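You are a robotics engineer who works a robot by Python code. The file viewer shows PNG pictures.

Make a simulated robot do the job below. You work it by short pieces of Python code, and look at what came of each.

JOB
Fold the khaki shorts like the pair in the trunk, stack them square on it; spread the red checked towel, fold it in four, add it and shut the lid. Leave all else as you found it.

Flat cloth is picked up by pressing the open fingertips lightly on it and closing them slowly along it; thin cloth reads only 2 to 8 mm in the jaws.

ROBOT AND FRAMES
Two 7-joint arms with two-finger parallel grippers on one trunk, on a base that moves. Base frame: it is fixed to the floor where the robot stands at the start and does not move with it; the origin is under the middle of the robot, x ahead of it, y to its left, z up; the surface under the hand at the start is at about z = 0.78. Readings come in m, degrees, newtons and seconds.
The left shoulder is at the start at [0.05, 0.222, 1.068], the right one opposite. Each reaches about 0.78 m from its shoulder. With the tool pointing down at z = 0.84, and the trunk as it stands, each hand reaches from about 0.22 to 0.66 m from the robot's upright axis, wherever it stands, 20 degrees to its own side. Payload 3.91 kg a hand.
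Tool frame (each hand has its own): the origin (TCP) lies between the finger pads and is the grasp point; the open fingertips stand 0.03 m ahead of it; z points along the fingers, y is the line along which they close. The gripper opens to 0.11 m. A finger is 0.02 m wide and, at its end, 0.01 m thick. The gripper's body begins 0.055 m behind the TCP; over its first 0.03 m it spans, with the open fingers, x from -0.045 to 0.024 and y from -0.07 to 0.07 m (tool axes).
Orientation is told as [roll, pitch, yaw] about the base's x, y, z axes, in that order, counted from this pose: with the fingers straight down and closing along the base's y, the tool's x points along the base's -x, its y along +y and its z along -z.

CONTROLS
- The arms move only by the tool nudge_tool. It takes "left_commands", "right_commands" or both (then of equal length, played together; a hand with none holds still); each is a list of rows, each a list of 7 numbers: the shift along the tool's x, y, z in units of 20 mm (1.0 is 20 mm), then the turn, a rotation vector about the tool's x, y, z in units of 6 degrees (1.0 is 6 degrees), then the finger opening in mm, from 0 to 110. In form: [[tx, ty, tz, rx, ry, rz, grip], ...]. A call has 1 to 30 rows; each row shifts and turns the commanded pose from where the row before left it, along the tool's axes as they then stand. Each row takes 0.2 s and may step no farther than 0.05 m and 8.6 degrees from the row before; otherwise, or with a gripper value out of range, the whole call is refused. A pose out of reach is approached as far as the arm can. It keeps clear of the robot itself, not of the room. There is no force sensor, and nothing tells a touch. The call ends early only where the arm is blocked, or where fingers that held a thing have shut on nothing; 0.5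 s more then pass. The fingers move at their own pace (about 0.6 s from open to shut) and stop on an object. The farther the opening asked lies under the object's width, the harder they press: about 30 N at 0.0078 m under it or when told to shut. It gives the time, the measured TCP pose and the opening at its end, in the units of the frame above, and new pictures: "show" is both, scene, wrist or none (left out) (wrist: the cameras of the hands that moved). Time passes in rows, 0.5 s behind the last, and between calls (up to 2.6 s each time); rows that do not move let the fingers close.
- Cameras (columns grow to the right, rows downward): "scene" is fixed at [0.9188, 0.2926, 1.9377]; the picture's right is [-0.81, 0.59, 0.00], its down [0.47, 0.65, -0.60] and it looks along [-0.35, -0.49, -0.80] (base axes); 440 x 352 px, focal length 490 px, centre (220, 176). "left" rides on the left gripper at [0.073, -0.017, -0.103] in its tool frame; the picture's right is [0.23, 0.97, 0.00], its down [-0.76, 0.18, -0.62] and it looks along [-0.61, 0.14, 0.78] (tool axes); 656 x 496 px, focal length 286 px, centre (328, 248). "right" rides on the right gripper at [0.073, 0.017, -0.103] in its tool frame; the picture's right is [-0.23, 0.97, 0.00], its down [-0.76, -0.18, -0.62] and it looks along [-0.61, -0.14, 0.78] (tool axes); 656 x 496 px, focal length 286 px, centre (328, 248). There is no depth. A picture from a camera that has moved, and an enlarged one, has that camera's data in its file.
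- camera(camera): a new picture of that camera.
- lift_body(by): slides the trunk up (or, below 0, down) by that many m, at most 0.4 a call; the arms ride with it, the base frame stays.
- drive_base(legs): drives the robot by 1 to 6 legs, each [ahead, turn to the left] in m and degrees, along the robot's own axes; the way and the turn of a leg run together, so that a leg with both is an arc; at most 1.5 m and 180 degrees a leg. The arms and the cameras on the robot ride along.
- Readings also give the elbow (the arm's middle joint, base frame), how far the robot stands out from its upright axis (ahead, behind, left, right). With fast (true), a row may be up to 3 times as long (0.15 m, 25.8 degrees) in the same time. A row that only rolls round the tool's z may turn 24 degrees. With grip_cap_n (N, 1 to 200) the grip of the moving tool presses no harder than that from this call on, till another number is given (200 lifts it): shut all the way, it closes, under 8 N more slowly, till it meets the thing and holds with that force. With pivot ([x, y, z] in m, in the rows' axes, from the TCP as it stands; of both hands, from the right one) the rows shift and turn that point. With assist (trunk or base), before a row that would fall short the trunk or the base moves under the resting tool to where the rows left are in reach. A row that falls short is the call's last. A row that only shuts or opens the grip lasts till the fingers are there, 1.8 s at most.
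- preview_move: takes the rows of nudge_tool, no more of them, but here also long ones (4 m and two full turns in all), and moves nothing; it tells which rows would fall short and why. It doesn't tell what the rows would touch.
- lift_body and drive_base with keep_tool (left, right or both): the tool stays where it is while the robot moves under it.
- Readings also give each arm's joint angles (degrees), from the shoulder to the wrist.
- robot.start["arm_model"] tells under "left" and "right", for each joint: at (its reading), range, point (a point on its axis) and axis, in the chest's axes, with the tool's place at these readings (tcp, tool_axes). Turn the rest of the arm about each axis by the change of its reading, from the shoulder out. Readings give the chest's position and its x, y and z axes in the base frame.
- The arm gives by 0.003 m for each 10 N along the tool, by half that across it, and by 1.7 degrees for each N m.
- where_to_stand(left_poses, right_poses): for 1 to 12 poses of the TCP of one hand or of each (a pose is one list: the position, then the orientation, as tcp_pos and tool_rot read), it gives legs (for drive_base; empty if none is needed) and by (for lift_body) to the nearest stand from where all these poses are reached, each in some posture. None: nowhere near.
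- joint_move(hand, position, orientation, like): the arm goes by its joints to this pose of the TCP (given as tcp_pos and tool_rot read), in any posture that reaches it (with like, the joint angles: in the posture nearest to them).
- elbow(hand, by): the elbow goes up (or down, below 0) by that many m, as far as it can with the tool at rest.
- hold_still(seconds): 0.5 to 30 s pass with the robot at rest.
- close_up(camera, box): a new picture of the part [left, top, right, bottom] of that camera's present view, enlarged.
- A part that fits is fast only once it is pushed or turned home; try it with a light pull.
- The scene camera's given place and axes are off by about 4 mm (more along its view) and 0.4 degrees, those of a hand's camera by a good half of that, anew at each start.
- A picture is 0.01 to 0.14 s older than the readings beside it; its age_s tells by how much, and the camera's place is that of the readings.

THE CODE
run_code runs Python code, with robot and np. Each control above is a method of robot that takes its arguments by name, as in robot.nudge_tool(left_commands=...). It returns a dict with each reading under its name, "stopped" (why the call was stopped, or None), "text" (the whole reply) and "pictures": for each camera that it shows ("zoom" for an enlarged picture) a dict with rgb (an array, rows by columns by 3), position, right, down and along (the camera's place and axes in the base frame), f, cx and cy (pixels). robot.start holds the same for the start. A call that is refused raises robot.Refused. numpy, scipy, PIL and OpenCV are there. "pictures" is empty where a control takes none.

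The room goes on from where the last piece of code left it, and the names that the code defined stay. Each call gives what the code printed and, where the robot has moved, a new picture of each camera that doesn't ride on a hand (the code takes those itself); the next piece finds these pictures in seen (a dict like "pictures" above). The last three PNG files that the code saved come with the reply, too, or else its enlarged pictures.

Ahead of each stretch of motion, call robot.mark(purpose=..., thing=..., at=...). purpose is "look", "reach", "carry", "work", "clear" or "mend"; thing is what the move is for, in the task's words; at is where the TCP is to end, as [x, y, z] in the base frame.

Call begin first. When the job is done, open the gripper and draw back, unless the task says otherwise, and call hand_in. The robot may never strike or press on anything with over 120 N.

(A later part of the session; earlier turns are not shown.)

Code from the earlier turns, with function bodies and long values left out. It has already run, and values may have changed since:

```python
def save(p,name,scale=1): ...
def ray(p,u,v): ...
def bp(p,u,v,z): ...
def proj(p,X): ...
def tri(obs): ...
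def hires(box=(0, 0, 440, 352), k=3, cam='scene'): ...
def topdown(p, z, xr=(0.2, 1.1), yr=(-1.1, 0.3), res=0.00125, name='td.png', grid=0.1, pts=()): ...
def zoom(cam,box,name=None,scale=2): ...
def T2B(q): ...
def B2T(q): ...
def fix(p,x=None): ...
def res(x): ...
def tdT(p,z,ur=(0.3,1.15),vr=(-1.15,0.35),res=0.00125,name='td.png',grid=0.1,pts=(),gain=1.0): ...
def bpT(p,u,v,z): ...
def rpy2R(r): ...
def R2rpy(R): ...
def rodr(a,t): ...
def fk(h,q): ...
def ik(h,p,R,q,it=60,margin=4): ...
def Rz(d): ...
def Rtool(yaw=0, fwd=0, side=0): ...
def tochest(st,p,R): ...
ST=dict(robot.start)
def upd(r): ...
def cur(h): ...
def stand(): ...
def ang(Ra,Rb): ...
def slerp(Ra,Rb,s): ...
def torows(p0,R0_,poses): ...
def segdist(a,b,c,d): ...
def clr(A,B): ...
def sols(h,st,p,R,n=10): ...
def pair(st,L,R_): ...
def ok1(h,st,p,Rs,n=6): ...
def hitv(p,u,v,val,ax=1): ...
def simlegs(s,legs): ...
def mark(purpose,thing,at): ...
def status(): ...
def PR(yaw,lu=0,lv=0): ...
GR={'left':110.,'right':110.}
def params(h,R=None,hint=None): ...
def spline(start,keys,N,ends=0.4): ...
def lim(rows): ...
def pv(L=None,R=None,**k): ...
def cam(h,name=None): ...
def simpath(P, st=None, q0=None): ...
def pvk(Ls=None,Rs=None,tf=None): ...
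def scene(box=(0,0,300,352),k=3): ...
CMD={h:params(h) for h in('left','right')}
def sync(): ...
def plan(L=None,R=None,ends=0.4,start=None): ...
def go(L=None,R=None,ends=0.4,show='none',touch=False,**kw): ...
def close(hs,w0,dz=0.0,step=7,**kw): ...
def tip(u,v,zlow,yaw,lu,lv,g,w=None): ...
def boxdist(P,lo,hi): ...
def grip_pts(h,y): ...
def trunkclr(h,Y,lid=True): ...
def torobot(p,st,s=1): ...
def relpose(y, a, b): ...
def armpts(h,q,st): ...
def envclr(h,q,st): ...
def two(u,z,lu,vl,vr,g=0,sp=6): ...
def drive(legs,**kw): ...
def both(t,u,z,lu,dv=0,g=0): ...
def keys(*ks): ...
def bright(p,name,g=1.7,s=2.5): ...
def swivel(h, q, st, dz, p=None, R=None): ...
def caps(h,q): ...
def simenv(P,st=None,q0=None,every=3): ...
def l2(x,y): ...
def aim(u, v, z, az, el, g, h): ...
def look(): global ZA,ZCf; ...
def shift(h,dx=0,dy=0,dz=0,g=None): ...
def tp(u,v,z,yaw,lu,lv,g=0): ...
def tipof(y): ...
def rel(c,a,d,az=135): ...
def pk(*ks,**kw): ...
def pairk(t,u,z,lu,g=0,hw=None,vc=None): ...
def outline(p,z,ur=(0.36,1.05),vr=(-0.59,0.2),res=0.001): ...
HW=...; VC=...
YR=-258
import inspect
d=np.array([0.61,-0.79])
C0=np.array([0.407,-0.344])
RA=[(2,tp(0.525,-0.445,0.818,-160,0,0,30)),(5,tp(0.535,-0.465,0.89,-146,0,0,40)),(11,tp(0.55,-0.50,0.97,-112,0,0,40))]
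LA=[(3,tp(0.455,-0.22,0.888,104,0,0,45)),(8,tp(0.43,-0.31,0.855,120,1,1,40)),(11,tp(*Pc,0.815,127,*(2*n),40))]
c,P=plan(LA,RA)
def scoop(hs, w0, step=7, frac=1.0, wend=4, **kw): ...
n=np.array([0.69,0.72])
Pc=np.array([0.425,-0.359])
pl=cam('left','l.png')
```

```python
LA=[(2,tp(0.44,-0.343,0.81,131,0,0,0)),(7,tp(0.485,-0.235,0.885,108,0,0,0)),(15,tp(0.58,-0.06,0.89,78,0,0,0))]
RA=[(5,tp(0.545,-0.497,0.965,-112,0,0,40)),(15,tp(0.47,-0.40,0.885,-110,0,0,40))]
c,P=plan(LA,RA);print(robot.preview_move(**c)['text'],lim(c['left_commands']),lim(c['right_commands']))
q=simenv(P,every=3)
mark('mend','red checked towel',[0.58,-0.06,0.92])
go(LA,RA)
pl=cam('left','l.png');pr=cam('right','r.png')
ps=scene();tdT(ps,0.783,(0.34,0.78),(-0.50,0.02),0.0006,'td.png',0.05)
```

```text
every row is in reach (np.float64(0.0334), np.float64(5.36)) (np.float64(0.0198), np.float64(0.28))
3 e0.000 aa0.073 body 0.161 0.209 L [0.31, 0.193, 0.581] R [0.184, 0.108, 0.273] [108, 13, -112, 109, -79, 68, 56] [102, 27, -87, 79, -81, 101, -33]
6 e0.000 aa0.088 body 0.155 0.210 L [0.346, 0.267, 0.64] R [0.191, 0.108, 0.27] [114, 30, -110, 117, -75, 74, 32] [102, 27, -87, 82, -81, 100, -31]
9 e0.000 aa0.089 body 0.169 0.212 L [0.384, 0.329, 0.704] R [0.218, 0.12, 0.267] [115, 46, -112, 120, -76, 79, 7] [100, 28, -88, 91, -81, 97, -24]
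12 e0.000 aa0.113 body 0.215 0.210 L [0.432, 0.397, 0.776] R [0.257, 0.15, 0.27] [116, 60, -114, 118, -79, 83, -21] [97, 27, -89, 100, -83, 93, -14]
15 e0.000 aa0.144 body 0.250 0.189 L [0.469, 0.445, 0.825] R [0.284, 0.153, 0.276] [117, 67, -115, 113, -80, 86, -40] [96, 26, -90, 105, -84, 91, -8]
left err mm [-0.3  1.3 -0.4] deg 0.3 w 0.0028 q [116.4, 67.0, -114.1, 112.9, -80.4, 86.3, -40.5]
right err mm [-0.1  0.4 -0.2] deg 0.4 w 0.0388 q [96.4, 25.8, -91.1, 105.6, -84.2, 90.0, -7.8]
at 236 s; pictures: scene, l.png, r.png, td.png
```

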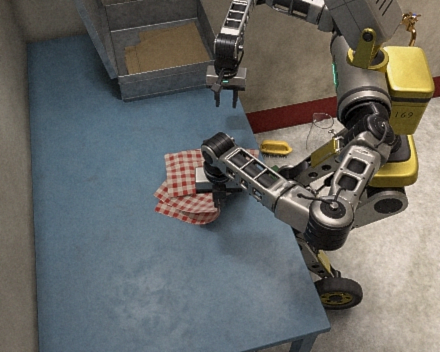

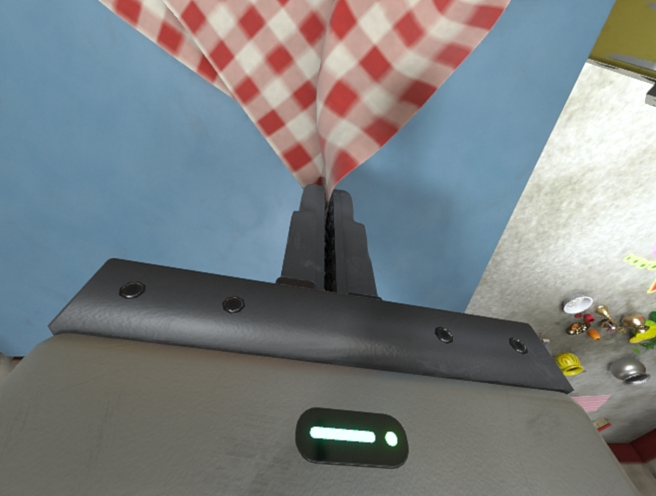

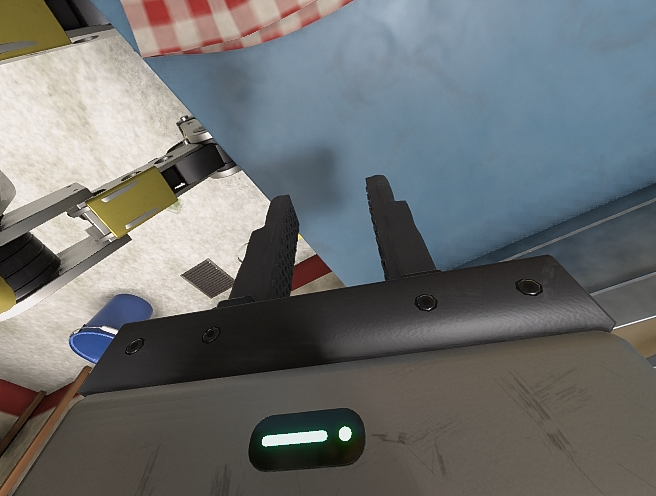

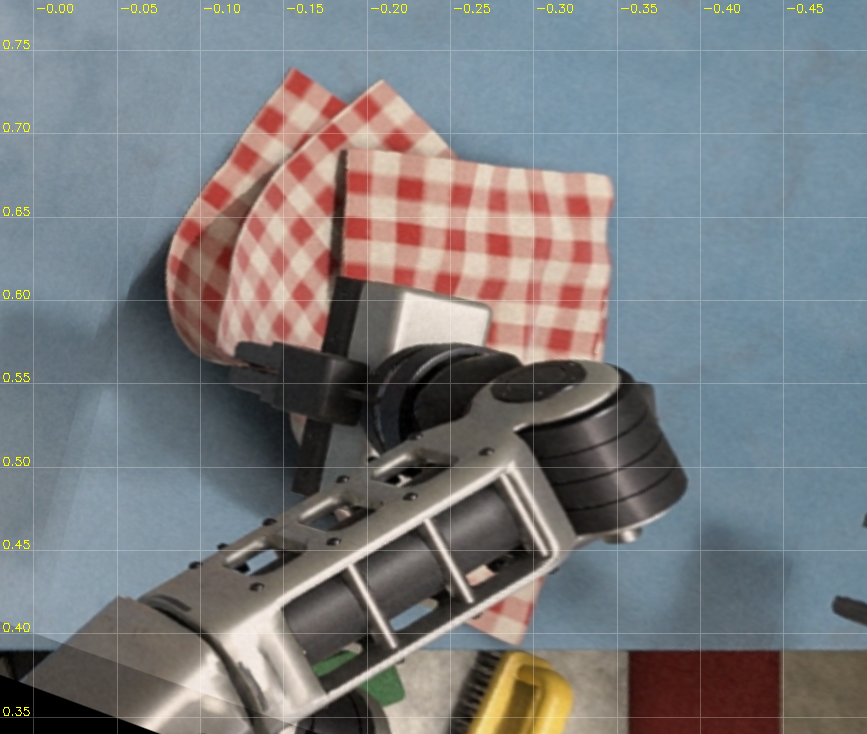

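```python
tdT(pr,0.783,(0.35,0.55),(-0.40,-0.20),0.0003,'tdr.png',0.02)
Pc=np.array([0.403,-0.279])
RA=[(7,tp(*Pc,0.815,-116,0,0,40)),(9,tip(*Pc,0.779,-116,0,0,40))]
c,P=plan(None,RA);print(robot.preview_move(**c)['text'],lim(c['right_commands']))
q=simenv(P,every=2)
```

```text
every row is in reach (np.float64(0.0294), np.float64(1.13))
2 e0.000 aa0.124 body 0.250 0.166 L [0.469, 0.445, 0.826] R [0.314, 0.147, 0.291] [116, 67, -114, 113, -80, 86, -40] [95, 22, -92, 109, -85, 88, 0]
4 e0.000 aa0.103 body 0.250 0.130 L [0.469, 0.445, 0.826] R [0.36, 0.133, 0.321] [116, 67, -114, 113, -80, 86, -40] [94, 15, -93, 111, -88, 86, 12]
6 e0.000 aa0.102 body 0.250 0.101 L [0.469, 0.445, 0.826] R [0.352, 0.118, 0.351] [116, 67, -114, 113, -80, 86, -40] [91, 9, -96, 112, -91, 84, 21]
8 e0.000 aa0.117 body 0.250 0.097 L [0.469, 0.445, 0.826] R [0.347, 0.101, 0.358] [116, 67, -114, 113, -80, 86, -40] [88, 7, -100, 111, -95, 82, 22]
9 e0.000 aa0.126 body 0.250 0.096 L [0.469, 0.445, 0.826] R [0.346, 0.093, 0.359] [116, 67, -114, 113, -80, 86, -40] [87, 7, -101, 110, -97, 80, 22]
at 236 s; pictures: scene, tdr.png
```

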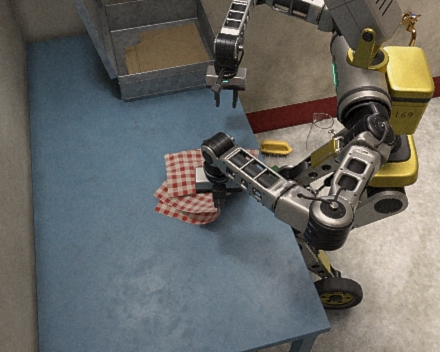

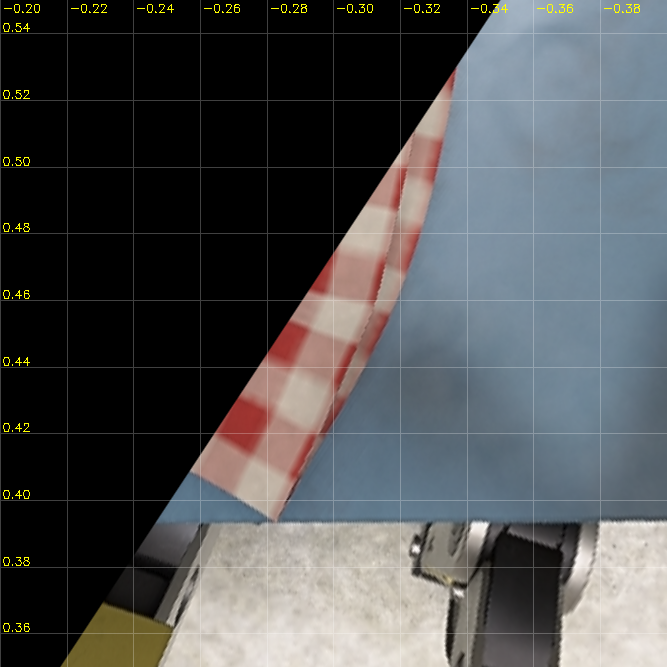

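```python
Pc=np.array([0.404,-0.269])
mark('mend','red checked towel',[*Pc,0.812])
go(None,[(4,tp(0.428,-0.315,0.855,-116,0,0,40)),(7,tp(*Pc,0.812,-120,0,0,40))])
pr=cam('right','r.png')
tdT(pr,0.783,(0.35,0.55),(-0.36,-0.16),0.0003,'tdr.png',0.02)
```

```text
right err mm [-0.2 -0.   1.4] deg 0.2 w 0.0388 q [89.6, 5.6, -97.1, 110.4, -92.8, 83.3, 26.9]
at 238 s; pictures: scene, r.png, tdr.png
```

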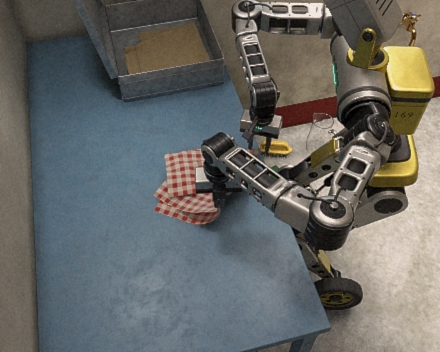

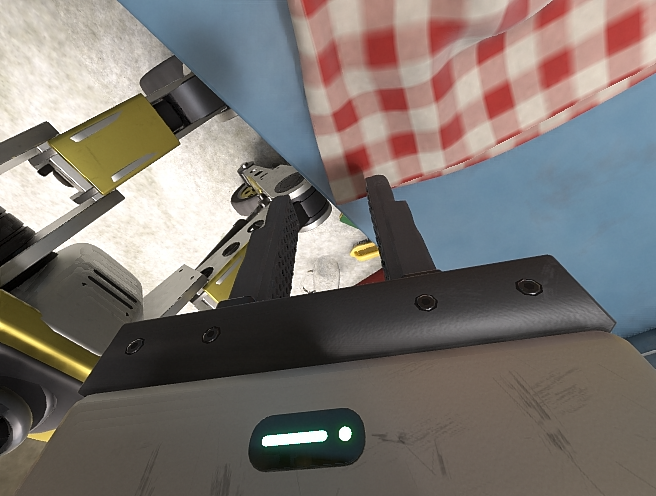

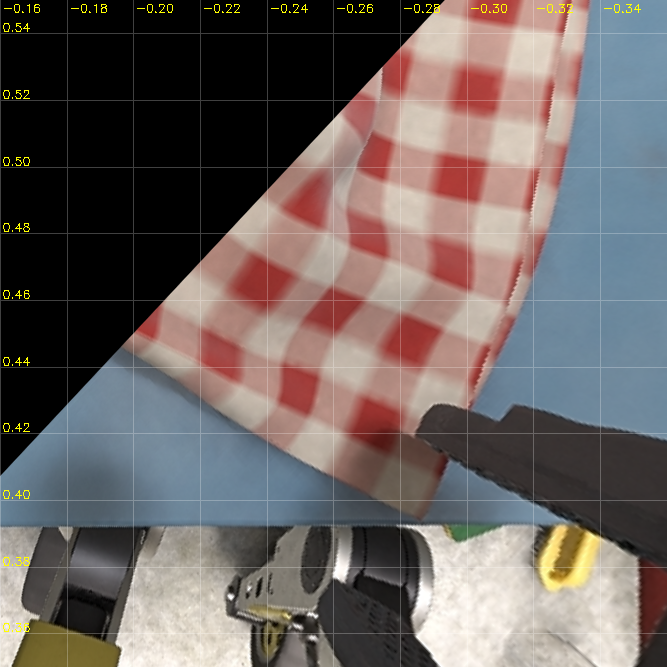

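```python
Pc=np.array([0.406,-0.2735])
go(None,[(3,tip(*Pc,0.7795,-119,0,0,40))],touch=True)
scoop({'right':1},40)
pr=cam('right','r.png')
```

```text
right err mm [-0. -0.  3.] deg 0.2 w 0.0384 q [86.6, 6.0, -100.7, 109.4, -97.0, 80.6, 25.3]
right [ 0.4212 -0.2816  0.8126] 0.0026
at 241 s; pictures: scene, r.png
```

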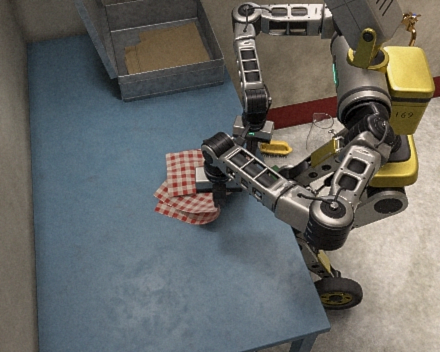

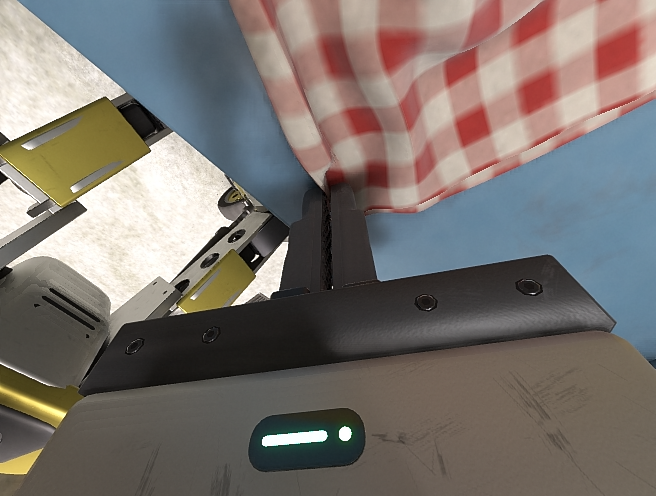

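```python
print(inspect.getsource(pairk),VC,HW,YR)
LA=[(2,tp(0.583,-0.066,0.90,79,2,0,0)),(8,tp(0.63,-0.112,1.0,85,20,0,0)),(15,tp(0.70,-0.1415,1.085,90,40,0,0))]
RA=[(2,tp(0.43,-0.29,0.805,-117,2,0,0)),(8,tp(0.56,-0.39,0.96,-102,20,0,0)),(15,tp(0.70,-0.4385,1.085,-90,40,0,0))]
c,P=plan(LA,RA);print(robot.preview_move(**c)['text'],lim(c['left_commands']),lim(c['right_commands']))
print([round(float(np.linalg.norm(tipof(a)-tipof(b))),3) for a,b in zip(P['left'],P['right'])])
q=simenv(P,every=3)
```

```text
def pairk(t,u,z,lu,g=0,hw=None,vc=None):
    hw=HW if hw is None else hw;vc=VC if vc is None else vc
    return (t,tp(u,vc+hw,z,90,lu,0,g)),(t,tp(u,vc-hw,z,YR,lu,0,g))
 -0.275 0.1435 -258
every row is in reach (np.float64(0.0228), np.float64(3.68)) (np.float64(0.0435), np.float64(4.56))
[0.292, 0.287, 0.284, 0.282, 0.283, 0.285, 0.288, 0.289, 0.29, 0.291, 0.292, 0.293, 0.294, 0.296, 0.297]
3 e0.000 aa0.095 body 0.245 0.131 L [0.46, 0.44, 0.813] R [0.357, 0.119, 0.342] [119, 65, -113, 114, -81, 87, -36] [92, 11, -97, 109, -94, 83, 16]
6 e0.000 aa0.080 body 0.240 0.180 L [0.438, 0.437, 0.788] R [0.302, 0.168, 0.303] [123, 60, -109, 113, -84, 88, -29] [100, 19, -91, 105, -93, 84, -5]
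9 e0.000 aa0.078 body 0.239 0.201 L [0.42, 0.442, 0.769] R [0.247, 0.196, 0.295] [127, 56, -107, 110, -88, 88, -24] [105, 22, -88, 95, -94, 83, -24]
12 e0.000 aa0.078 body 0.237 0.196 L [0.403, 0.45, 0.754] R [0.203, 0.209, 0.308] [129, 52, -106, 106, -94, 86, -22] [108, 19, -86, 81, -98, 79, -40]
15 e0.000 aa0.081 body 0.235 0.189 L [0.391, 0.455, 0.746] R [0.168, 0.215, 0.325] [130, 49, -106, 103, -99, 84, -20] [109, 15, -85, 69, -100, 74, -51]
at 241 s; pictures: scene
```

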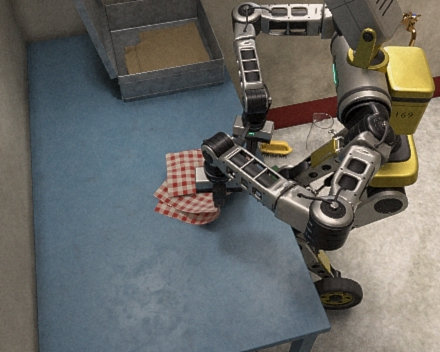

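```python
mark('mend','red checked towel',[0.68,-0.29,1.108])
go(LA,RA)
pl=cam('left','l.png');pr=cam('right','r.png')
z=zoom('scene',(90,60,290,220),'z.png',2)
```

```text
left err mm [-0.5 -0.4  1.8] deg 0.1 w 0.0028 q [130.7, 48.6, -106.9, 103.0, -98.9, 84.2, -20.3]
right err mm [ 0.8  0.2 -0.5] deg 0.2 w 0.0026 q [109.4, 15.4, -85.0, 69.0, -100.0, 74.0, -51.6]
at 245 s; pictures: scene, l.png, r.png, z.png
```

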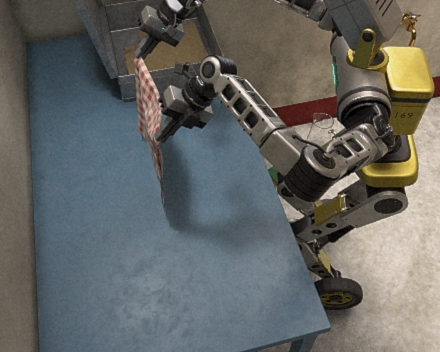

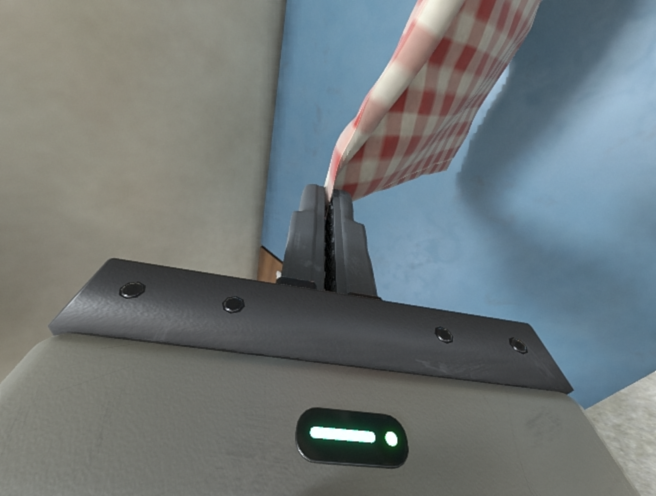

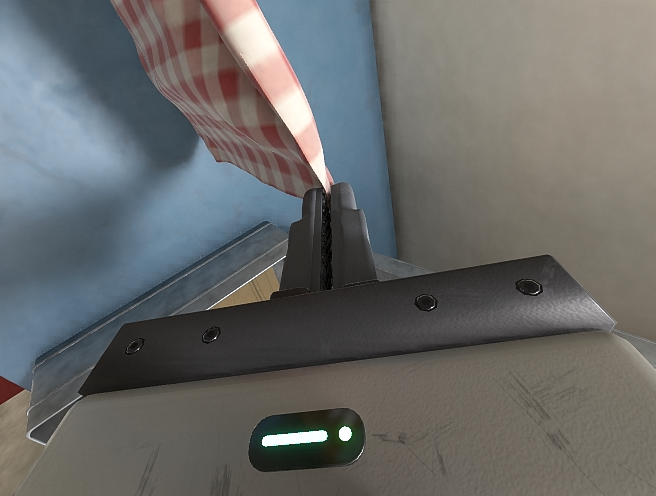

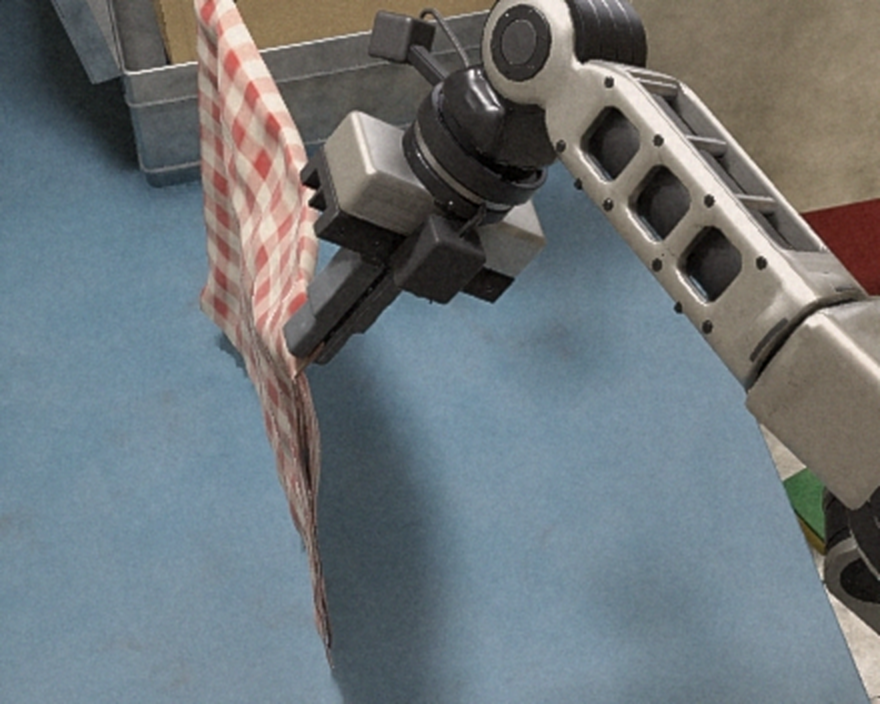

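```python
z1=zoom('scene',(140,165,190,225),'z.png',2)
z2=zoom('left',(380,20,560,200),'zl.png',1)
z3=zoom('right',(100,10,300,200),'zr.png',1)
print(tri([(pl,447,169),(ps:=fix(z1),0,0)]) if False else '')
print(hitv(pl,447,169,0.712,0),hitv(pr,216,161,0.712,0))
```

```text
[ 0.712      -0.10359637  0.81428342] [ 0.712      -0.45479703  0.86367816]
at 247 s; pictures: z.png, zl.png, zr.png
```

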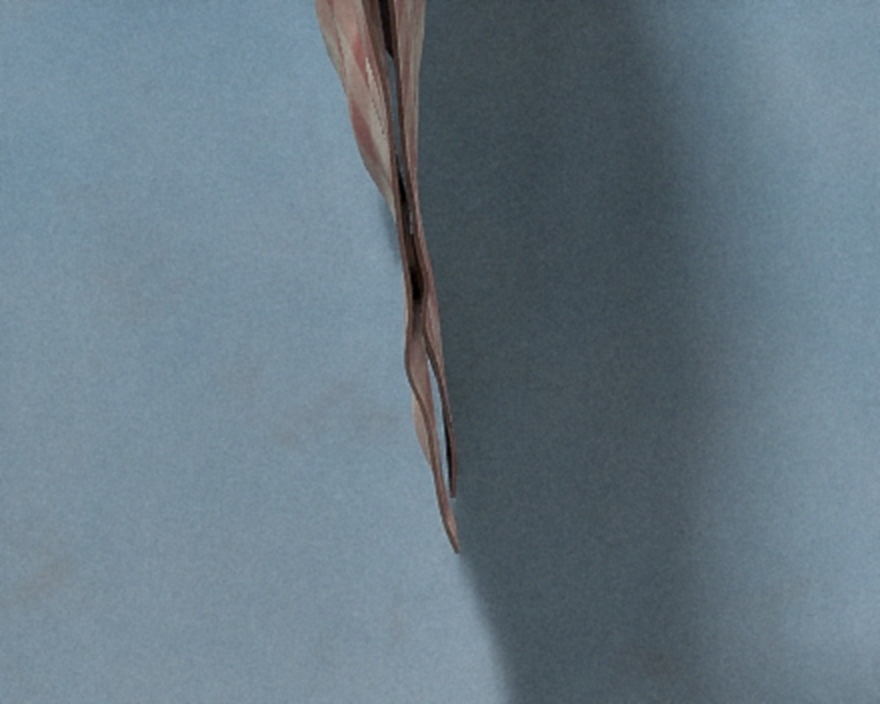

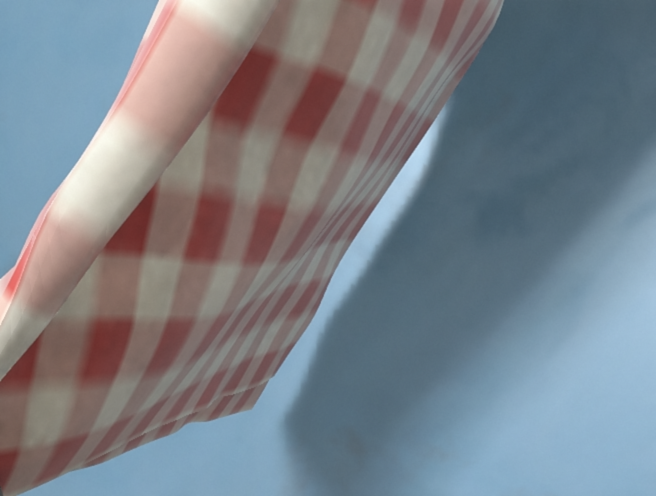

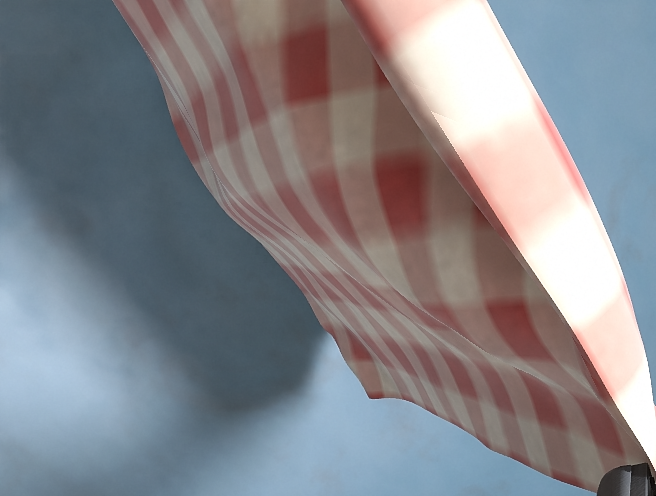

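```python
VC=-0.275;HW=0.149;YR=-90
LA,RA=pk((3,0.693,1.048,39),(6,0.648,0.997,36),(10,0.568,0.917,29),(14,0.488,0.835,20),(18,0.447,0.791,14))
c,P=plan(LA,RA);print(robot.preview_move(**c)['text'],lim(c['left_commands']),lim(c['right_commands']))
q=simenv(P,every=3)
# later poses
for h,y in (('left',tip(0.70,-0.275,0.779,90,-5,0,45)),('right',tip(0.447,-0.275,0.779,-180,0,0,50))):
    print(h,ik(h,*tochest(stand(),y[:3],PR(*y[3:6])),q[h],margin=1))
```

```text
left hand would fall short: row 14, 15, 17 (row 14: joint 4 at its end (1 is at the shoulder); short by 0.022 m and 2.0 degrees; the last pose is in reach with the trunk moved by 0.05 m; with assist the robot looks for a place from which the rows are in reach) (np.float64(0.0303), np.float64(2.41)) (np.float64(0.0303), np.float64(2.41))
3 e0.000 aa0.082 body 0.239 0.190 L [0.404, 0.446, 0.761] R [0.18, 0.2, 0.321] [129, 54, -109, 109, -102, 82, -18] [107, 16, -87, 75, -102, 73, -46]
6 e0.000 aa0.082 body 0.209 0.202 L [0.418, 0.421, 0.761] R [0.2, 0.184, 0.291] [127, 57, -111, 121, -104, 82, -9] [104, 23, -89, 90, -105, 73, -38]
9 e0.000 aa0.082 body 0.163 0.205 L [0.438, 0.397, 0.761] R [0.233, 0.159, 0.265] [123, 59, -114, 133, -106, 82, 1] [101, 29, -92, 104, -107, 74, -29]
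12 e0.000 aa0.082 body 0.117 0.178 L [0.46, 0.377, 0.761] R [0.269, 0.134, 0.248] [116, 59, -118, 142, -110, 81, 12] [96, 33, -96, 115, -109, 75, -22]
15 e0.014 aa0.076 body 0.106 0.159 L [0.463, 0.359, 0.754] R [0.293, 0.124, 0.24] [114, 53, -127, 143, -112, 74, 20] [92, 35, -100, 121, -111, 75, -18]
18 e0.018 aa0.074 body 0.103 0.153 L [0.468, 0.353, 0.752] R [0.306, 0.114, 0.237] [113, 47, -135, 143, -115, 67, 26] [89, 36, -103, 123, -112, 75, -17]
left (array([  93.20314909,   11.84783373, -118.13457462,   46.02071894,
        -64.0986491 ,   76.3028051 ,  -42.88280871]), np.float64(2.7545380730065243e-05))
right (array([  77.0524157 ,    5.35360662,  -91.13418773,  100.0175674 ,
       -103.06583094,   89.96324228,   76.70124185]), np.float64(0.0001669740350387948))
at 247 s; pictures: scene
```

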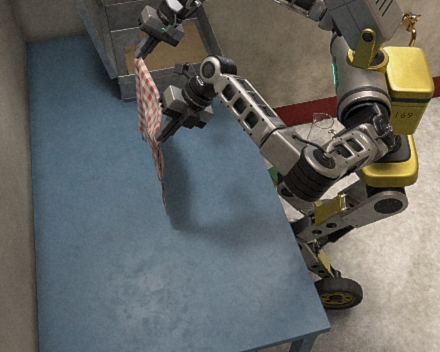

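```python
VC=-0.288
LA,RA=pk((3,0.695,1.048,37),(6,0.650,0.997,30),(10,0.570,0.917,19),(14,0.490,0.835,8),(18,0.449,0.788,3))
c,P=plan(LA,RA);print(robot.preview_move(**c)['text'],lim(c['left_commands']),lim(c['right_commands']))
q=simenv(P,every=3)
for h,y in (('left',tip(0.705,VC,0.779,90,-5,0,45)),('right',tip(0.447,VC,0.779,-180,0,0,50))):
    print(h,ik(h,*tochest(stand(),y[:3],PR(*y[3:6])),q[h],margin=1))
```

```text
every row is in reach (np.float64(0.0299), np.float64(3.07)) (np.float64(0.0299), np.float64(3.07))
3 e0.000 aa0.082 body 0.237 0.190 L [0.39, 0.437, 0.748] R [0.168, 0.2, 0.321] [128, 51, -109, 106, -99, 82, -18] [107, 16, -87, 72, -100, 74, -50]
6 e0.000 aa0.082 body 0.224 0.199 L [0.4, 0.413, 0.748] R [0.188, 0.173, 0.298] [126, 53, -110, 114, -97, 83, -13] [104, 21, -88, 82, -99, 77, -45]
9 e0.000 aa0.082 body 0.194 0.208 L [0.416, 0.388, 0.748] R [0.213, 0.147, 0.274] [122, 56, -112, 124, -94, 82, -5] [101, 26, -91, 94, -97, 79, -39]
12 e0.000 aa0.082 body 0.160 0.208 L [0.433, 0.366, 0.748] R [0.24, 0.129, 0.257] [116, 56, -115, 132, -95, 79, 3] [96, 31, -94, 105, -96, 81, -33]
15 e0.000 aa0.082 body 0.136 0.195 L [0.448, 0.354, 0.748] R [0.263, 0.112, 0.247] [109, 55, -119, 137, -99, 74, 9] [91, 33, -98, 111, -97, 80, -30]
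18 e0.000 aa0.082 body 0.126 0.189 L [0.457, 0.349, 0.748] R [0.278, 0.103, 0.243] [104, 54, -121, 138, -103, 71, 13] [88, 34, -100, 113, -99, 79, -28]
left (array([  89.13068152,    9.13998085, -109.29863914,   39.37262609,
        -71.5909387 ,   80.58091289,  -43.90505671]), np.float64(6.602601720596711e-05))
right (array([ 81.33219876,   7.51153841, -95.14825147, 101.5208535 ,
       -99.69766884,  85.62461373,  76.67242191]), np.float64(1.9997833766702417e-06))
at 247 s; pictures: scene
```

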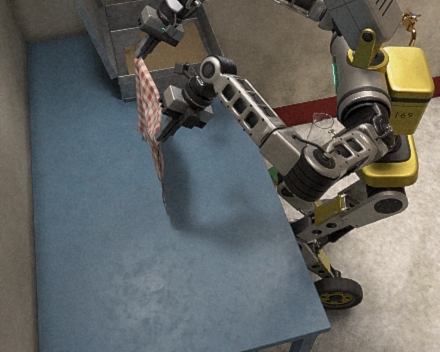

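```python
mark('mend','red checked towel',[0.449,VC,0.818])
go(LA,RA)
pl=cam('left','l.png');pr=cam('right','r.png')
ps=scene();tdT(ps,0.783,(0.36,0.80),(-0.52,-0.06),0.0006,'td.png',0.05)
```

```text
left err mm [ 2.  -0.5  1.5] deg 0.9 w 0.0028 q [102.9, 54.0, -120.1, 138.4, -103.8, 72.1, 13.2]
right err mm [ 0.  -1.  -0.2] deg 0.4 w 0.0024 q [88.2, 34.3, -100.6, 113.2, -98.8, 78.9, -27.9]
at 251 s; pictures: scene, l.png, r.png, td.png
```

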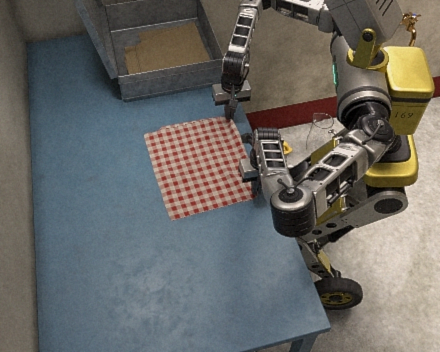

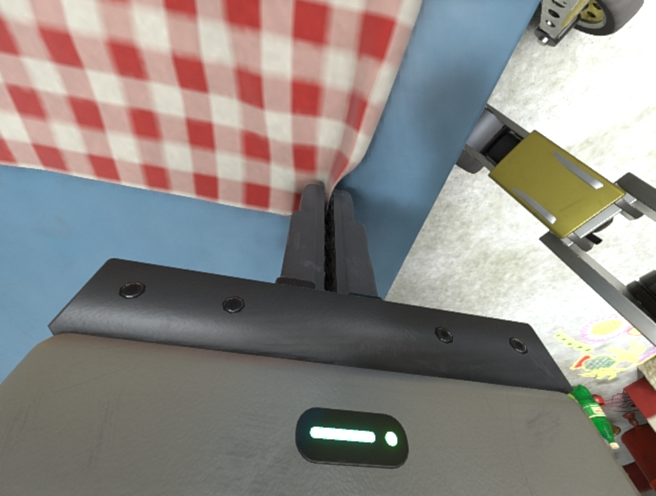

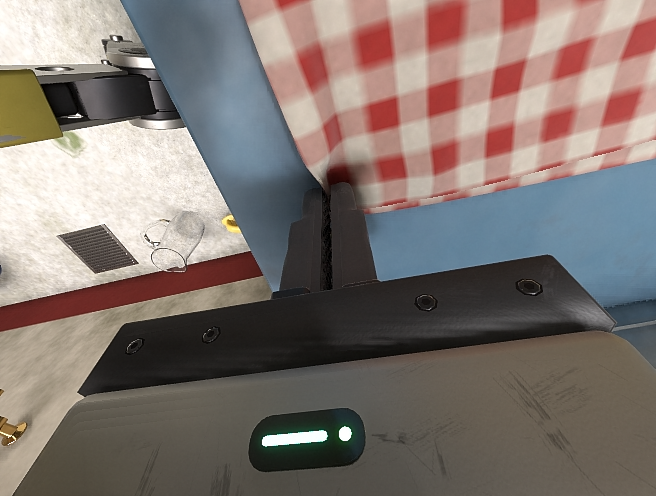

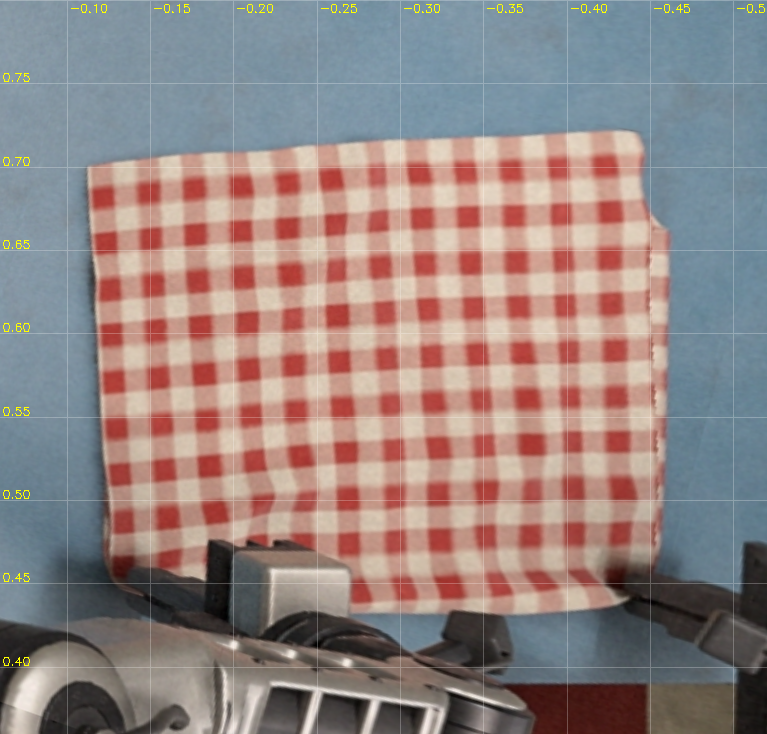

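```python
z1=zoom('scene',(135,112,195,160),'z.png',2)
z2=zoom('scene',(140,150,215,225),'z2.png',2)
```

```text
at 251 s; pictures: z.png, z2.png
```

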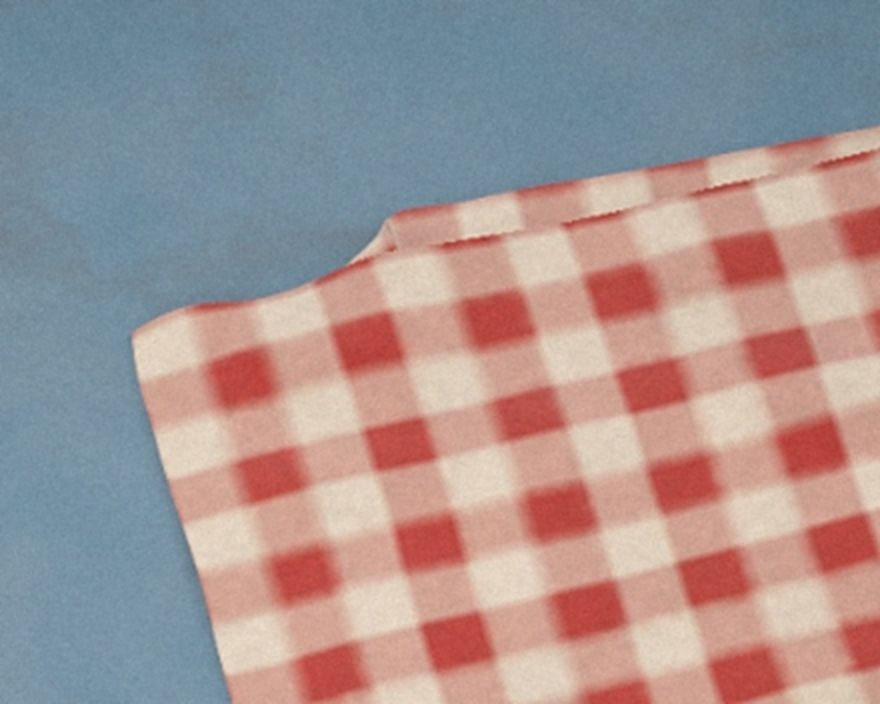

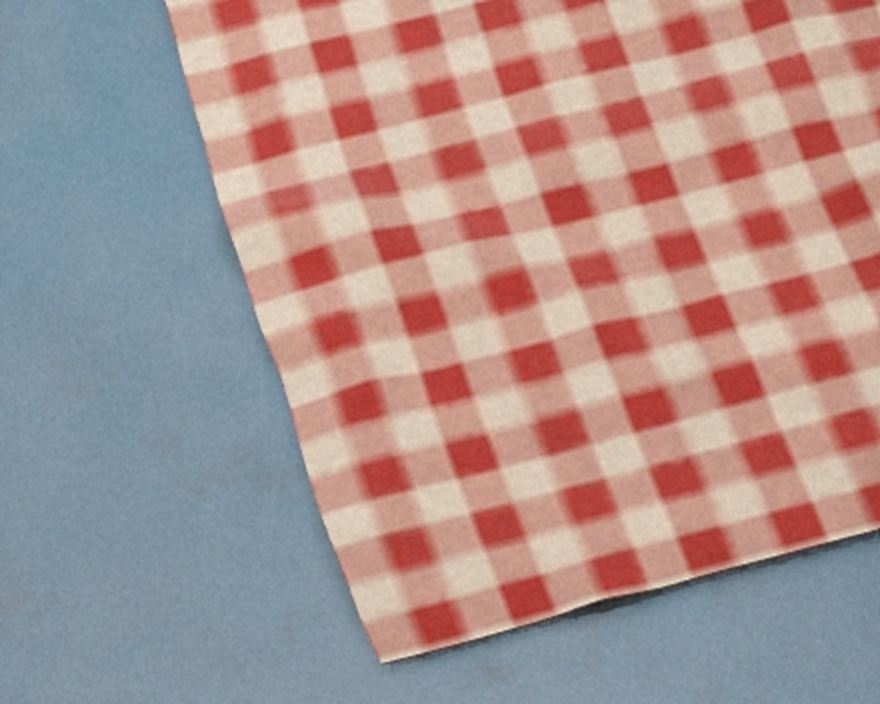

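```python
RA=[(2,tp(0.446,-0.437,0.790,-90,3,0,24)),(4,tp(0.458,-0.434,0.808,-92,2,0,24)),(7,tp(0.508,-0.405,0.803,-96,0,0,24)),(9,tip(0.51,-0.40,0.7803,-97,0,0,24))]
mark('work','red checked towel',[0.48,-0.40,0.812])
go(None,RA,touch=True)
go(None,[(5,tip(0.481,-0.40,0.7803,-97,0,0,24))],touch=True)
pr=cam('right','r.png')
ps=scene();tdT(ps,0.783,(0.36,0.80),(-0.52,-0.06),0.0006,'td.png',0.05)
```

```text
right err mm [0.2 0.1 2. ] deg 0.2 w 0.0236 q [87.3, 20.4, -99.7, 93.4, -93.2, 79.4, -27.4]
right err mm [1.3 0.2 2. ] deg 0.5 w 0.0236 q [87.5, 23.7, -100.2, 101.2, -94.6, 79.1, -22.7]
at 254 s; pictures: scene, r.png, td.png
```

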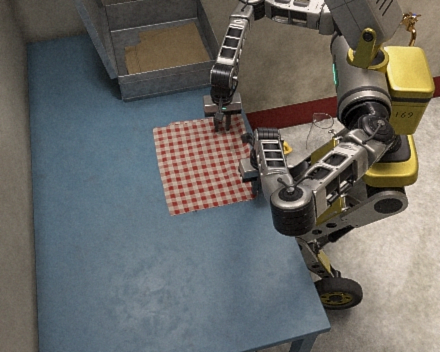

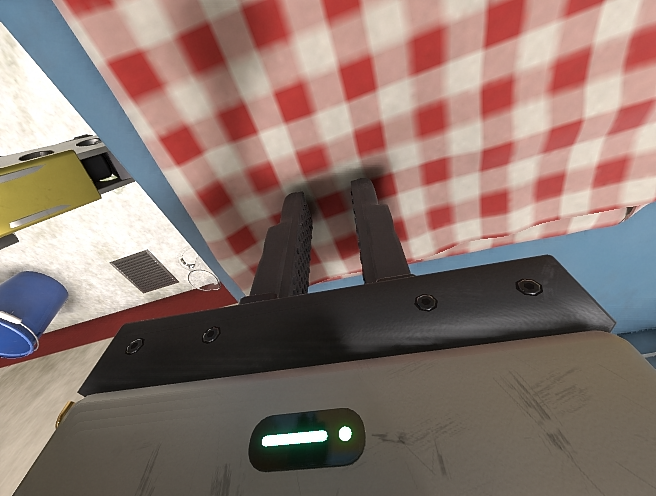

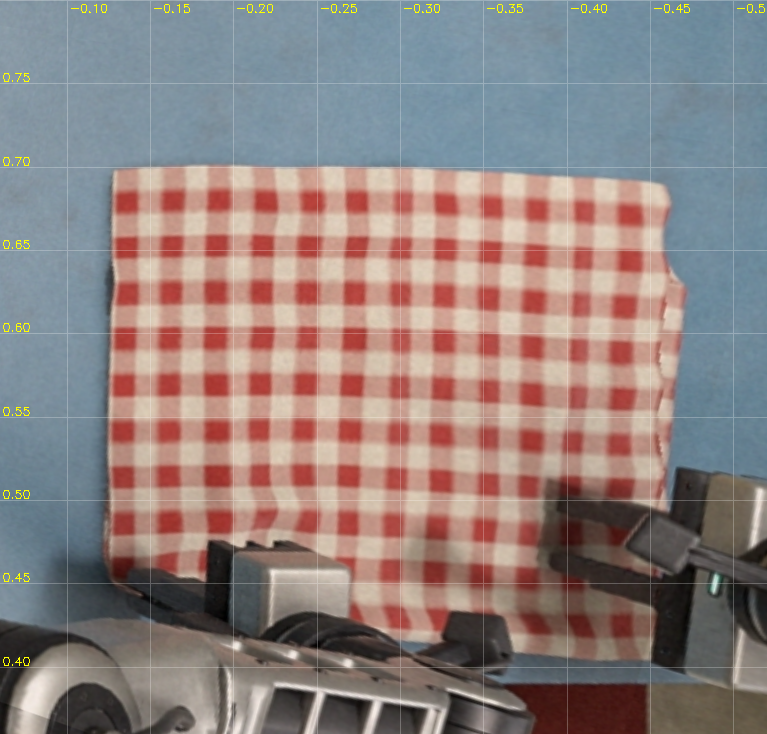

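```python
FP=(0.658,-0.296);NP=(0.432,-0.288)
for LY in (0,180):
    s=1 if LY==180 else -1
    LA=[(2,tp(0.447,-0.139,0.790,90,3,0,24)),(4,tp(0.452,-0.142,0.82,90+s*6,2,0,28)),(11,tp(0.58,-0.215,0.86,90+s*52,0,0,60)),(17,tp(*FP,0.81,LY+2,0,0,74))]
    RA=[(2,tp(0.481,-0.40,0.80,-100,0,0,28)),(9,tp(0.458,-0.36,0.84,-140,0,0,55)),(17,tp(*NP,0.81,-178,0,0,74))]
    c,P=plan(LA,RA);print(LY,robot.preview_move(**c)['text'],lim(c['left_commands']),lim(c['right_commands']))
    q=simenv(P,every=4)
```

```text
0 every row is in reach (np.float64(0.0271), np.float64(7.48)) (np.float64(0.0127), np.float64(6.9))
4 e0.000 aa0.062 body 0.128 0.197 L [0.459, 0.349, 0.744] R [0.27, 0.126, 0.284] [108, 54, -118, 138, -95, 74, 4] [91, 24, -98, 103, -91, 83, -11]
8 e0.000 aa0.021 body 0.194 0.179 L [0.416, 0.326, 0.713] R [0.305, 0.133, 0.296] [110, 48, -113, 121, -83, 76, -33] [93, 21, -96, 106, -89, 85, 21]
12 e0.000 aa-0.017 body 0.222 0.161 L [0.33, 0.297, 0.681] R [0.343, 0.125, 0.319] [105, 35, -109, 97, -79, 78, -73] [92, 15, -96, 107, -90, 84, 50]
16 e0.000 aa0.003 body 0.200 0.147 L [0.248, 0.231, 0.628] R [0.352, 0.111, 0.35] [96, 21, -108, 72, -79, 77, -107] [90, 9, -98, 106, -92, 83, 75]
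17 e0.000 aa0.011 body 0.196 0.144 L [0.238, 0.221, 0.62] R [0.35, 0.11, 0.354] [95, 18, -108, 68, -79, 77, -112] [90, 8, -98, 106, -92, 82, 78]
180 every row is in reach (np.float64(0.0271), np.float64(7.9)) (np.float64(0.0127), np.float64(6.9))
4 e0.000 aa0.058 body 0.128 0.197 L [0.451, 0.353, 0.747] R [0.27, 0.126, 0.284] [108, 55, -117, 138, -95, 74, 16] [91, 24, -98, 103, -91, 83, -11]
8 e0.000 aa0.039 body 0.187 0.179 L [0.385, 0.342, 0.73] R [0.305, 0.133, 0.296] [109, 48, -113, 121, -83, 77, 28] [93, 21, -96, 106, -89, 85, 21]
12 e0.000 aa0.002 body 0.221 0.161 L [0.328, 0.306, 0.697] R [0.343, 0.125, 0.319] [107, 35, -112, 97, -78, 77, 45] [92, 15, -96, 107, -90, 84, 50]
16 e0.000 aa0.059 body 0.198 0.147 L [0.257, 0.23, 0.627] R [0.352, 0.111, 0.35] [99, 20, -113, 72, -75, 74, 65] [90, 9, -98, 106, -92, 83, 75]
17 e0.000 aa0.069 body 0.194 0.144 L [0.245, 0.221, 0.619] R [0.35, 0.11, 0.354] [98, 17, -113, 68, -75, 74, 67] [90, 8, -98, 106, -92, 82, 78]
at 254 s; pictures: scene
```

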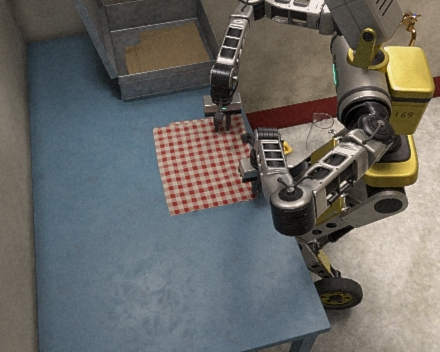

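```python
def rk(t,uc,v,z,lv,luF,luN,span=0.226,g=0,yaw=0):
    d=np.array([np.cos(np.radians(yaw)),np.sin(np.radians(yaw))])*span/2
    return (t,tp(uc+d[0],v+d[1],z,180+yaw,luF,lv,g)),(t,tp(uc-d[0],v-d[1],z,-180+yaw,luN,lv,g))
def rks(*ks,**kw):
    a=[rk(*k,**kw) for k in ks];return [x[0] for x in a],[x[1] for x in a]
def simkeys(s0,LA,RA,st,q0,every=3):
    N=int(LA[-1][0]);P={'left':spline(np.array(s0['left']),LA,N,0.4),'right':spline(np.array(s0['right']),RA,N,0.4)}
    q=simenv(P,st,q0,every);return P,q
sA=stand()
s0={'left':tip(*FP,0.7825,182,0,0,0),'right':tip(*NP,0.7825,-178,0,0,0)}
qA={'left':[98,17,-113,68,-75,74,67],'right':[90,8,-98,106,-92,82,78]}
LA2,RA2=rks((4,0.547,-0.295,0.87,0,4,2),(12,0.56,-0.32,1.07,0,14,8))
P2,q2=simkeys(s0,LA2,RA2,sA,qA)
for legs in ([[0,-34],[0.15,0]],[[0.15,-34]],[[0,-20],[0.15,-14]]):
    sB=np.append(simlegs(sA,legs),sA[3]);print(legs,sB.round(3))
sB=np.append(simlegs(sA,[[0,-34],[0.15,0]]),sA[3])
s1={h:relpose(P2[h][-1],sA[:3],sB[:3]) for h in P2}
print({h:(tipof(s1[h]).round(3),np.round(s1[h][3:6],1)) for h in s1})
LA3,RA3=rks((10,0.577,-0.855,1.02,-38,12,4),(14,0.577,-0.85,0.955,-36,12,3),(19,0.577,-0.79,0.89,-26,12,0),(24,0.577,-0.728,0.84,-14,12,0))
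P3,q3=simkeys(s1,LA3,RA3,sB,q2,2)
for h in P3: print(h,trunkclr(h,P3[h]))
```

```text
3 e0.000 aa0.067 body 0.196 0.139 L [0.25, 0.228, 0.62] R [0.357, 0.13, 0.347] [102, 19, -112, 71, -75, 76, 67] [94, 9, -95, 108, -89, 85, 80]
6 e0.000 aa0.062 body 0.196 0.133 L [0.256, 0.254, 0.617] R [0.367, 0.172, 0.34] [110, 19, -110, 73, -74, 81, 68] [101, 11, -87, 108, -81, 91, 79]
9 e0.000 aa0.054 body 0.188 0.140 L [0.255, 0.291, 0.604] R [0.371, 0.218, 0.337] [118, 15, -107, 66, -72, 88, 66] [110, 13, -79, 104, -73, 98, 76]
12 e0.000 aa0.042 body 0.178 0.151 L [0.253, 0.312, 0.595] R [0.374, 0.247, 0.34] [122, 11, -105, 58, -71, 93, 62] [115, 13, -75, 98, -70, 103, 72]
[[0, -34], [0.15, 0]] [  0.201  -0.345 -52.1     1.072]
[[0.15, -34]] [  0.23   -0.311 -52.1     1.072]
[[0, -20], [0.15, -14]] [  0.215  -0.332 -52.1     1.072]
{'left': (array([ 0.616, -0.738,  1.07 ]), array([146. ,  11.6,  -7.8])), 'right': (array([ 0.429, -0.611,  1.07 ]), array([-214. ,    6.6,   -4.5]))}
2 e0.000 aa0.040 body 0.180 0.168 L [0.113, 0.202, 0.194] R [0.306, 0.16, 0.158] [121, 11, -106, 57, -73, 88, 66] [115, 14, -77, 96, -75, 105, 62]
4 e0.000 aa0.038 body 0.182 0.189 L [0.09, 0.185, 0.175] R [0.288, 0.153, 0.152] [118, 12, -106, 56, -75, 79, 74] [114, 16, -82, 94, -85, 106, 45]
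6 e0.000 aa0.041 body 0.184 0.191 L [0.064, 0.166, 0.157] R [0.267, 0.145, 0.148] [115, 13, -106, 54, -77, 69, 82] [114, 17, -88, 90, -95, 104, 28]
8 e0.000 aa0.048 body 0.186 0.192 L [0.043, 0.147, 0.137] R [0.25, 0.134, 0.145] [112, 14, -106, 52, -79, 60, 89] [113, 18, -93, 87, -104, 100, 16]
10 e0.000 aa0.051 body 0.187 0.193 L [0.033, 0.13, 0.126] R [0.241, 0.119, 0.126] [110, 14, -106, 52, -81, 55, 92] [111, 17, -96, 86, -108, 97, 12]
12 e0.000 aa0.050 body 0.189 0.193 L [0.029, 0.104, 0.128] R [0.235, 0.091, 0.128] [108, 15, -108, 55, -82, 52, 94] [109, 18, -98, 87, -109, 96, 14]
14 e0.000 aa0.048 body 0.190 0.194 L [0.023, 0.076, 0.131] R [0.228, 0.059, 0.131] [105, 15, -110, 57, -84, 50, 96] [106, 18, -99, 88, -110, 94, 17]
16 e0.000 aa0.045 body 0.193 0.192 L [0.02, 0.059, 0.147] R [0.22, 0.037, 0.134] [105, 17, -112, 61, -85, 50, 98] [103, 17, -99, 89, -109, 94, 19]
18 e0.000 aa0.042 body 0.199 0.189 L [0.017, 0.049, 0.17] R [0.213, 0.022, 0.136] [105, 20, -114, 67, -86, 52, 101] [100, 15, -99, 89, -106, 94, 21]
20 e0.000 aa0.041 body 0.202 0.188 L [0.015, 0.047, 0.187] R [0.209, 0.019, 0.136] [105, 22, -116, 70, -86, 55, 102] [98, 14, -98, 91, -104, 93, 24]
22 e0.000 aa0.040 body 0.204 0.187 L [0.012, 0.047, 0.204] R [0.206, 0.019, 0.136] [105, 23, -118, 73, -86, 58, 103] [95, 14, -97, 92, -102, 92, 26]
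24 e0.000 aa0.040 body 0.205 0.187 L [0.011, 0.032, 0.216] R [0.203, 0.016, 0.137] [104, 24, -119, 75, -86, 60, 103] [92, 13, -96, 92, -100, 90, 27]
left [0.115 0.107 0.096 0.084 0.072 0.061 0.05  0.041 0.035 0.032 0.03  0.027
 0.024 0.022 0.02  0.018 0.017 0.016 0.015 0.014 0.013 0.012 0.011 0.011]
right [0.172 0.168 0.164 0.159 0.154 0.149 0.143 0.137 0.131 0.123 0.111 0.094
 0.077 0.062 0.05  0.04  0.033 0.029 0.029 0.029 0.027 0.02  0.015 0.012]
at 254 s; pictures: none, as the robot has not moved
```

```python
LA=[(2,tp(0.447,-0.139,0.790,90,3,0,24)),(4,tp(0.455,-0.139,0.82,96,2,0,28)),(11,tp(0.61,-0.165,0.855,142,0,0,60)),(18,tp(*FP,0.808,182,0,0,74))]
RA=[(2,tp(0.481,-0.40,0.80,-100,0,0,28)),(10,tp(0.445,-0.375,0.835,-140,0,0,55)),(18,tp(*NP,0.808,-178,0,0,74))]
c,P=plan(LA,RA);print(robot.preview_move(**c)['text'],lim(c['left_commands']),lim(c['right_commands']))
q=simenv(P,every=2)
```

```text
every row is in reach (np.float64(0.0299), np.float64(7.48)) (np.float64(0.0147), np.float64(5.95))
2 e0.000 aa0.062 body 0.125 0.201 L [0.458, 0.35, 0.748] R [0.264, 0.115, 0.283] [104, 54, -121, 139, -103, 72, 13] [89, 24, -99, 102, -93, 81, -20]
4 e0.000 aa0.060 body 0.132 0.198 L [0.452, 0.356, 0.75] R [0.27, 0.124, 0.281] [108, 55, -117, 138, -95, 74, 15] [90, 24, -98, 103, -91, 82, -12]
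6 e0.000 aa0.060 body 0.161 0.190 L [0.428, 0.362, 0.753] R [0.283, 0.132, 0.28] [109, 55, -116, 131, -89, 76, 17] [92, 24, -97, 106, -90, 83, 1]
8 e0.000 aa0.092 body 0.212 0.177 L [0.398, 0.369, 0.758] R [0.301, 0.135, 0.281] [110, 52, -114, 118, -84, 77, 21] [92, 24, -96, 109, -90, 84, 16]
10 e0.000 aa0.093 body 0.236 0.167 L [0.381, 0.375, 0.763] R [0.317, 0.136, 0.285] [108, 48, -114, 105, -80, 78, 27] [93, 23, -96, 111, -89, 84, 29]
12 e0.000 aa0.079 body 0.231 0.159 L [0.372, 0.357, 0.75] R [0.334, 0.13, 0.296] [107, 43, -113, 97, -79, 77, 37] [92, 21, -96, 111, -90, 84, 43]
14 e0.000 aa0.052 body 0.220 0.153 L [0.337, 0.308, 0.703] R [0.344, 0.12, 0.317] [104, 34, -113, 87, -77, 75, 50] [91, 16, -97, 110, -91, 83, 57]
16 e0.000 aa0.054 body 0.205 0.150 L [0.28, 0.254, 0.651] R [0.354, 0.111, 0.339] [100, 24, -113, 76, -76, 74, 61] [90, 11, -97, 108, -92, 83, 70]
18 e0.000 aa0.069 body 0.194 0.144 L [0.244, 0.22, 0.619] R [0.35, 0.107, 0.354] [98, 17, -113, 68, -75, 74, 67] [89, 8, -98, 106, -93, 83, 78]
at 254 s; pictures: scene
```

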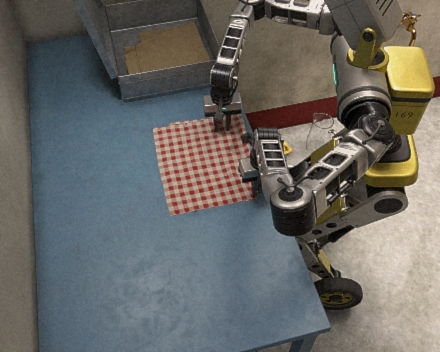

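```python
mark('reach','red checked towel',[*FP,0.812])
go(LA,RA)
pl=cam('left','l.png');pr=cam('right','r.png')
tdT(pl,0.7825,(0.58,0.78),(-0.50,-0.10),0.0004,'tdl.png',0.02)
```

```text
left err mm [-1.3  0.4 -6.7] deg 0.8 w 0.0748 q [96.8, 16.9, -113.2, 66.8, -74.5, 73.9, 66.0]
right err mm [-0.1 -0.3  0.9] deg 0.0 w 0.0744 q [89.4, 8.1, -97.6, 106.3, -92.8, 82.8, 78.4]
at 258 s; pictures: scene, l.png, r.png, tdl.png
```

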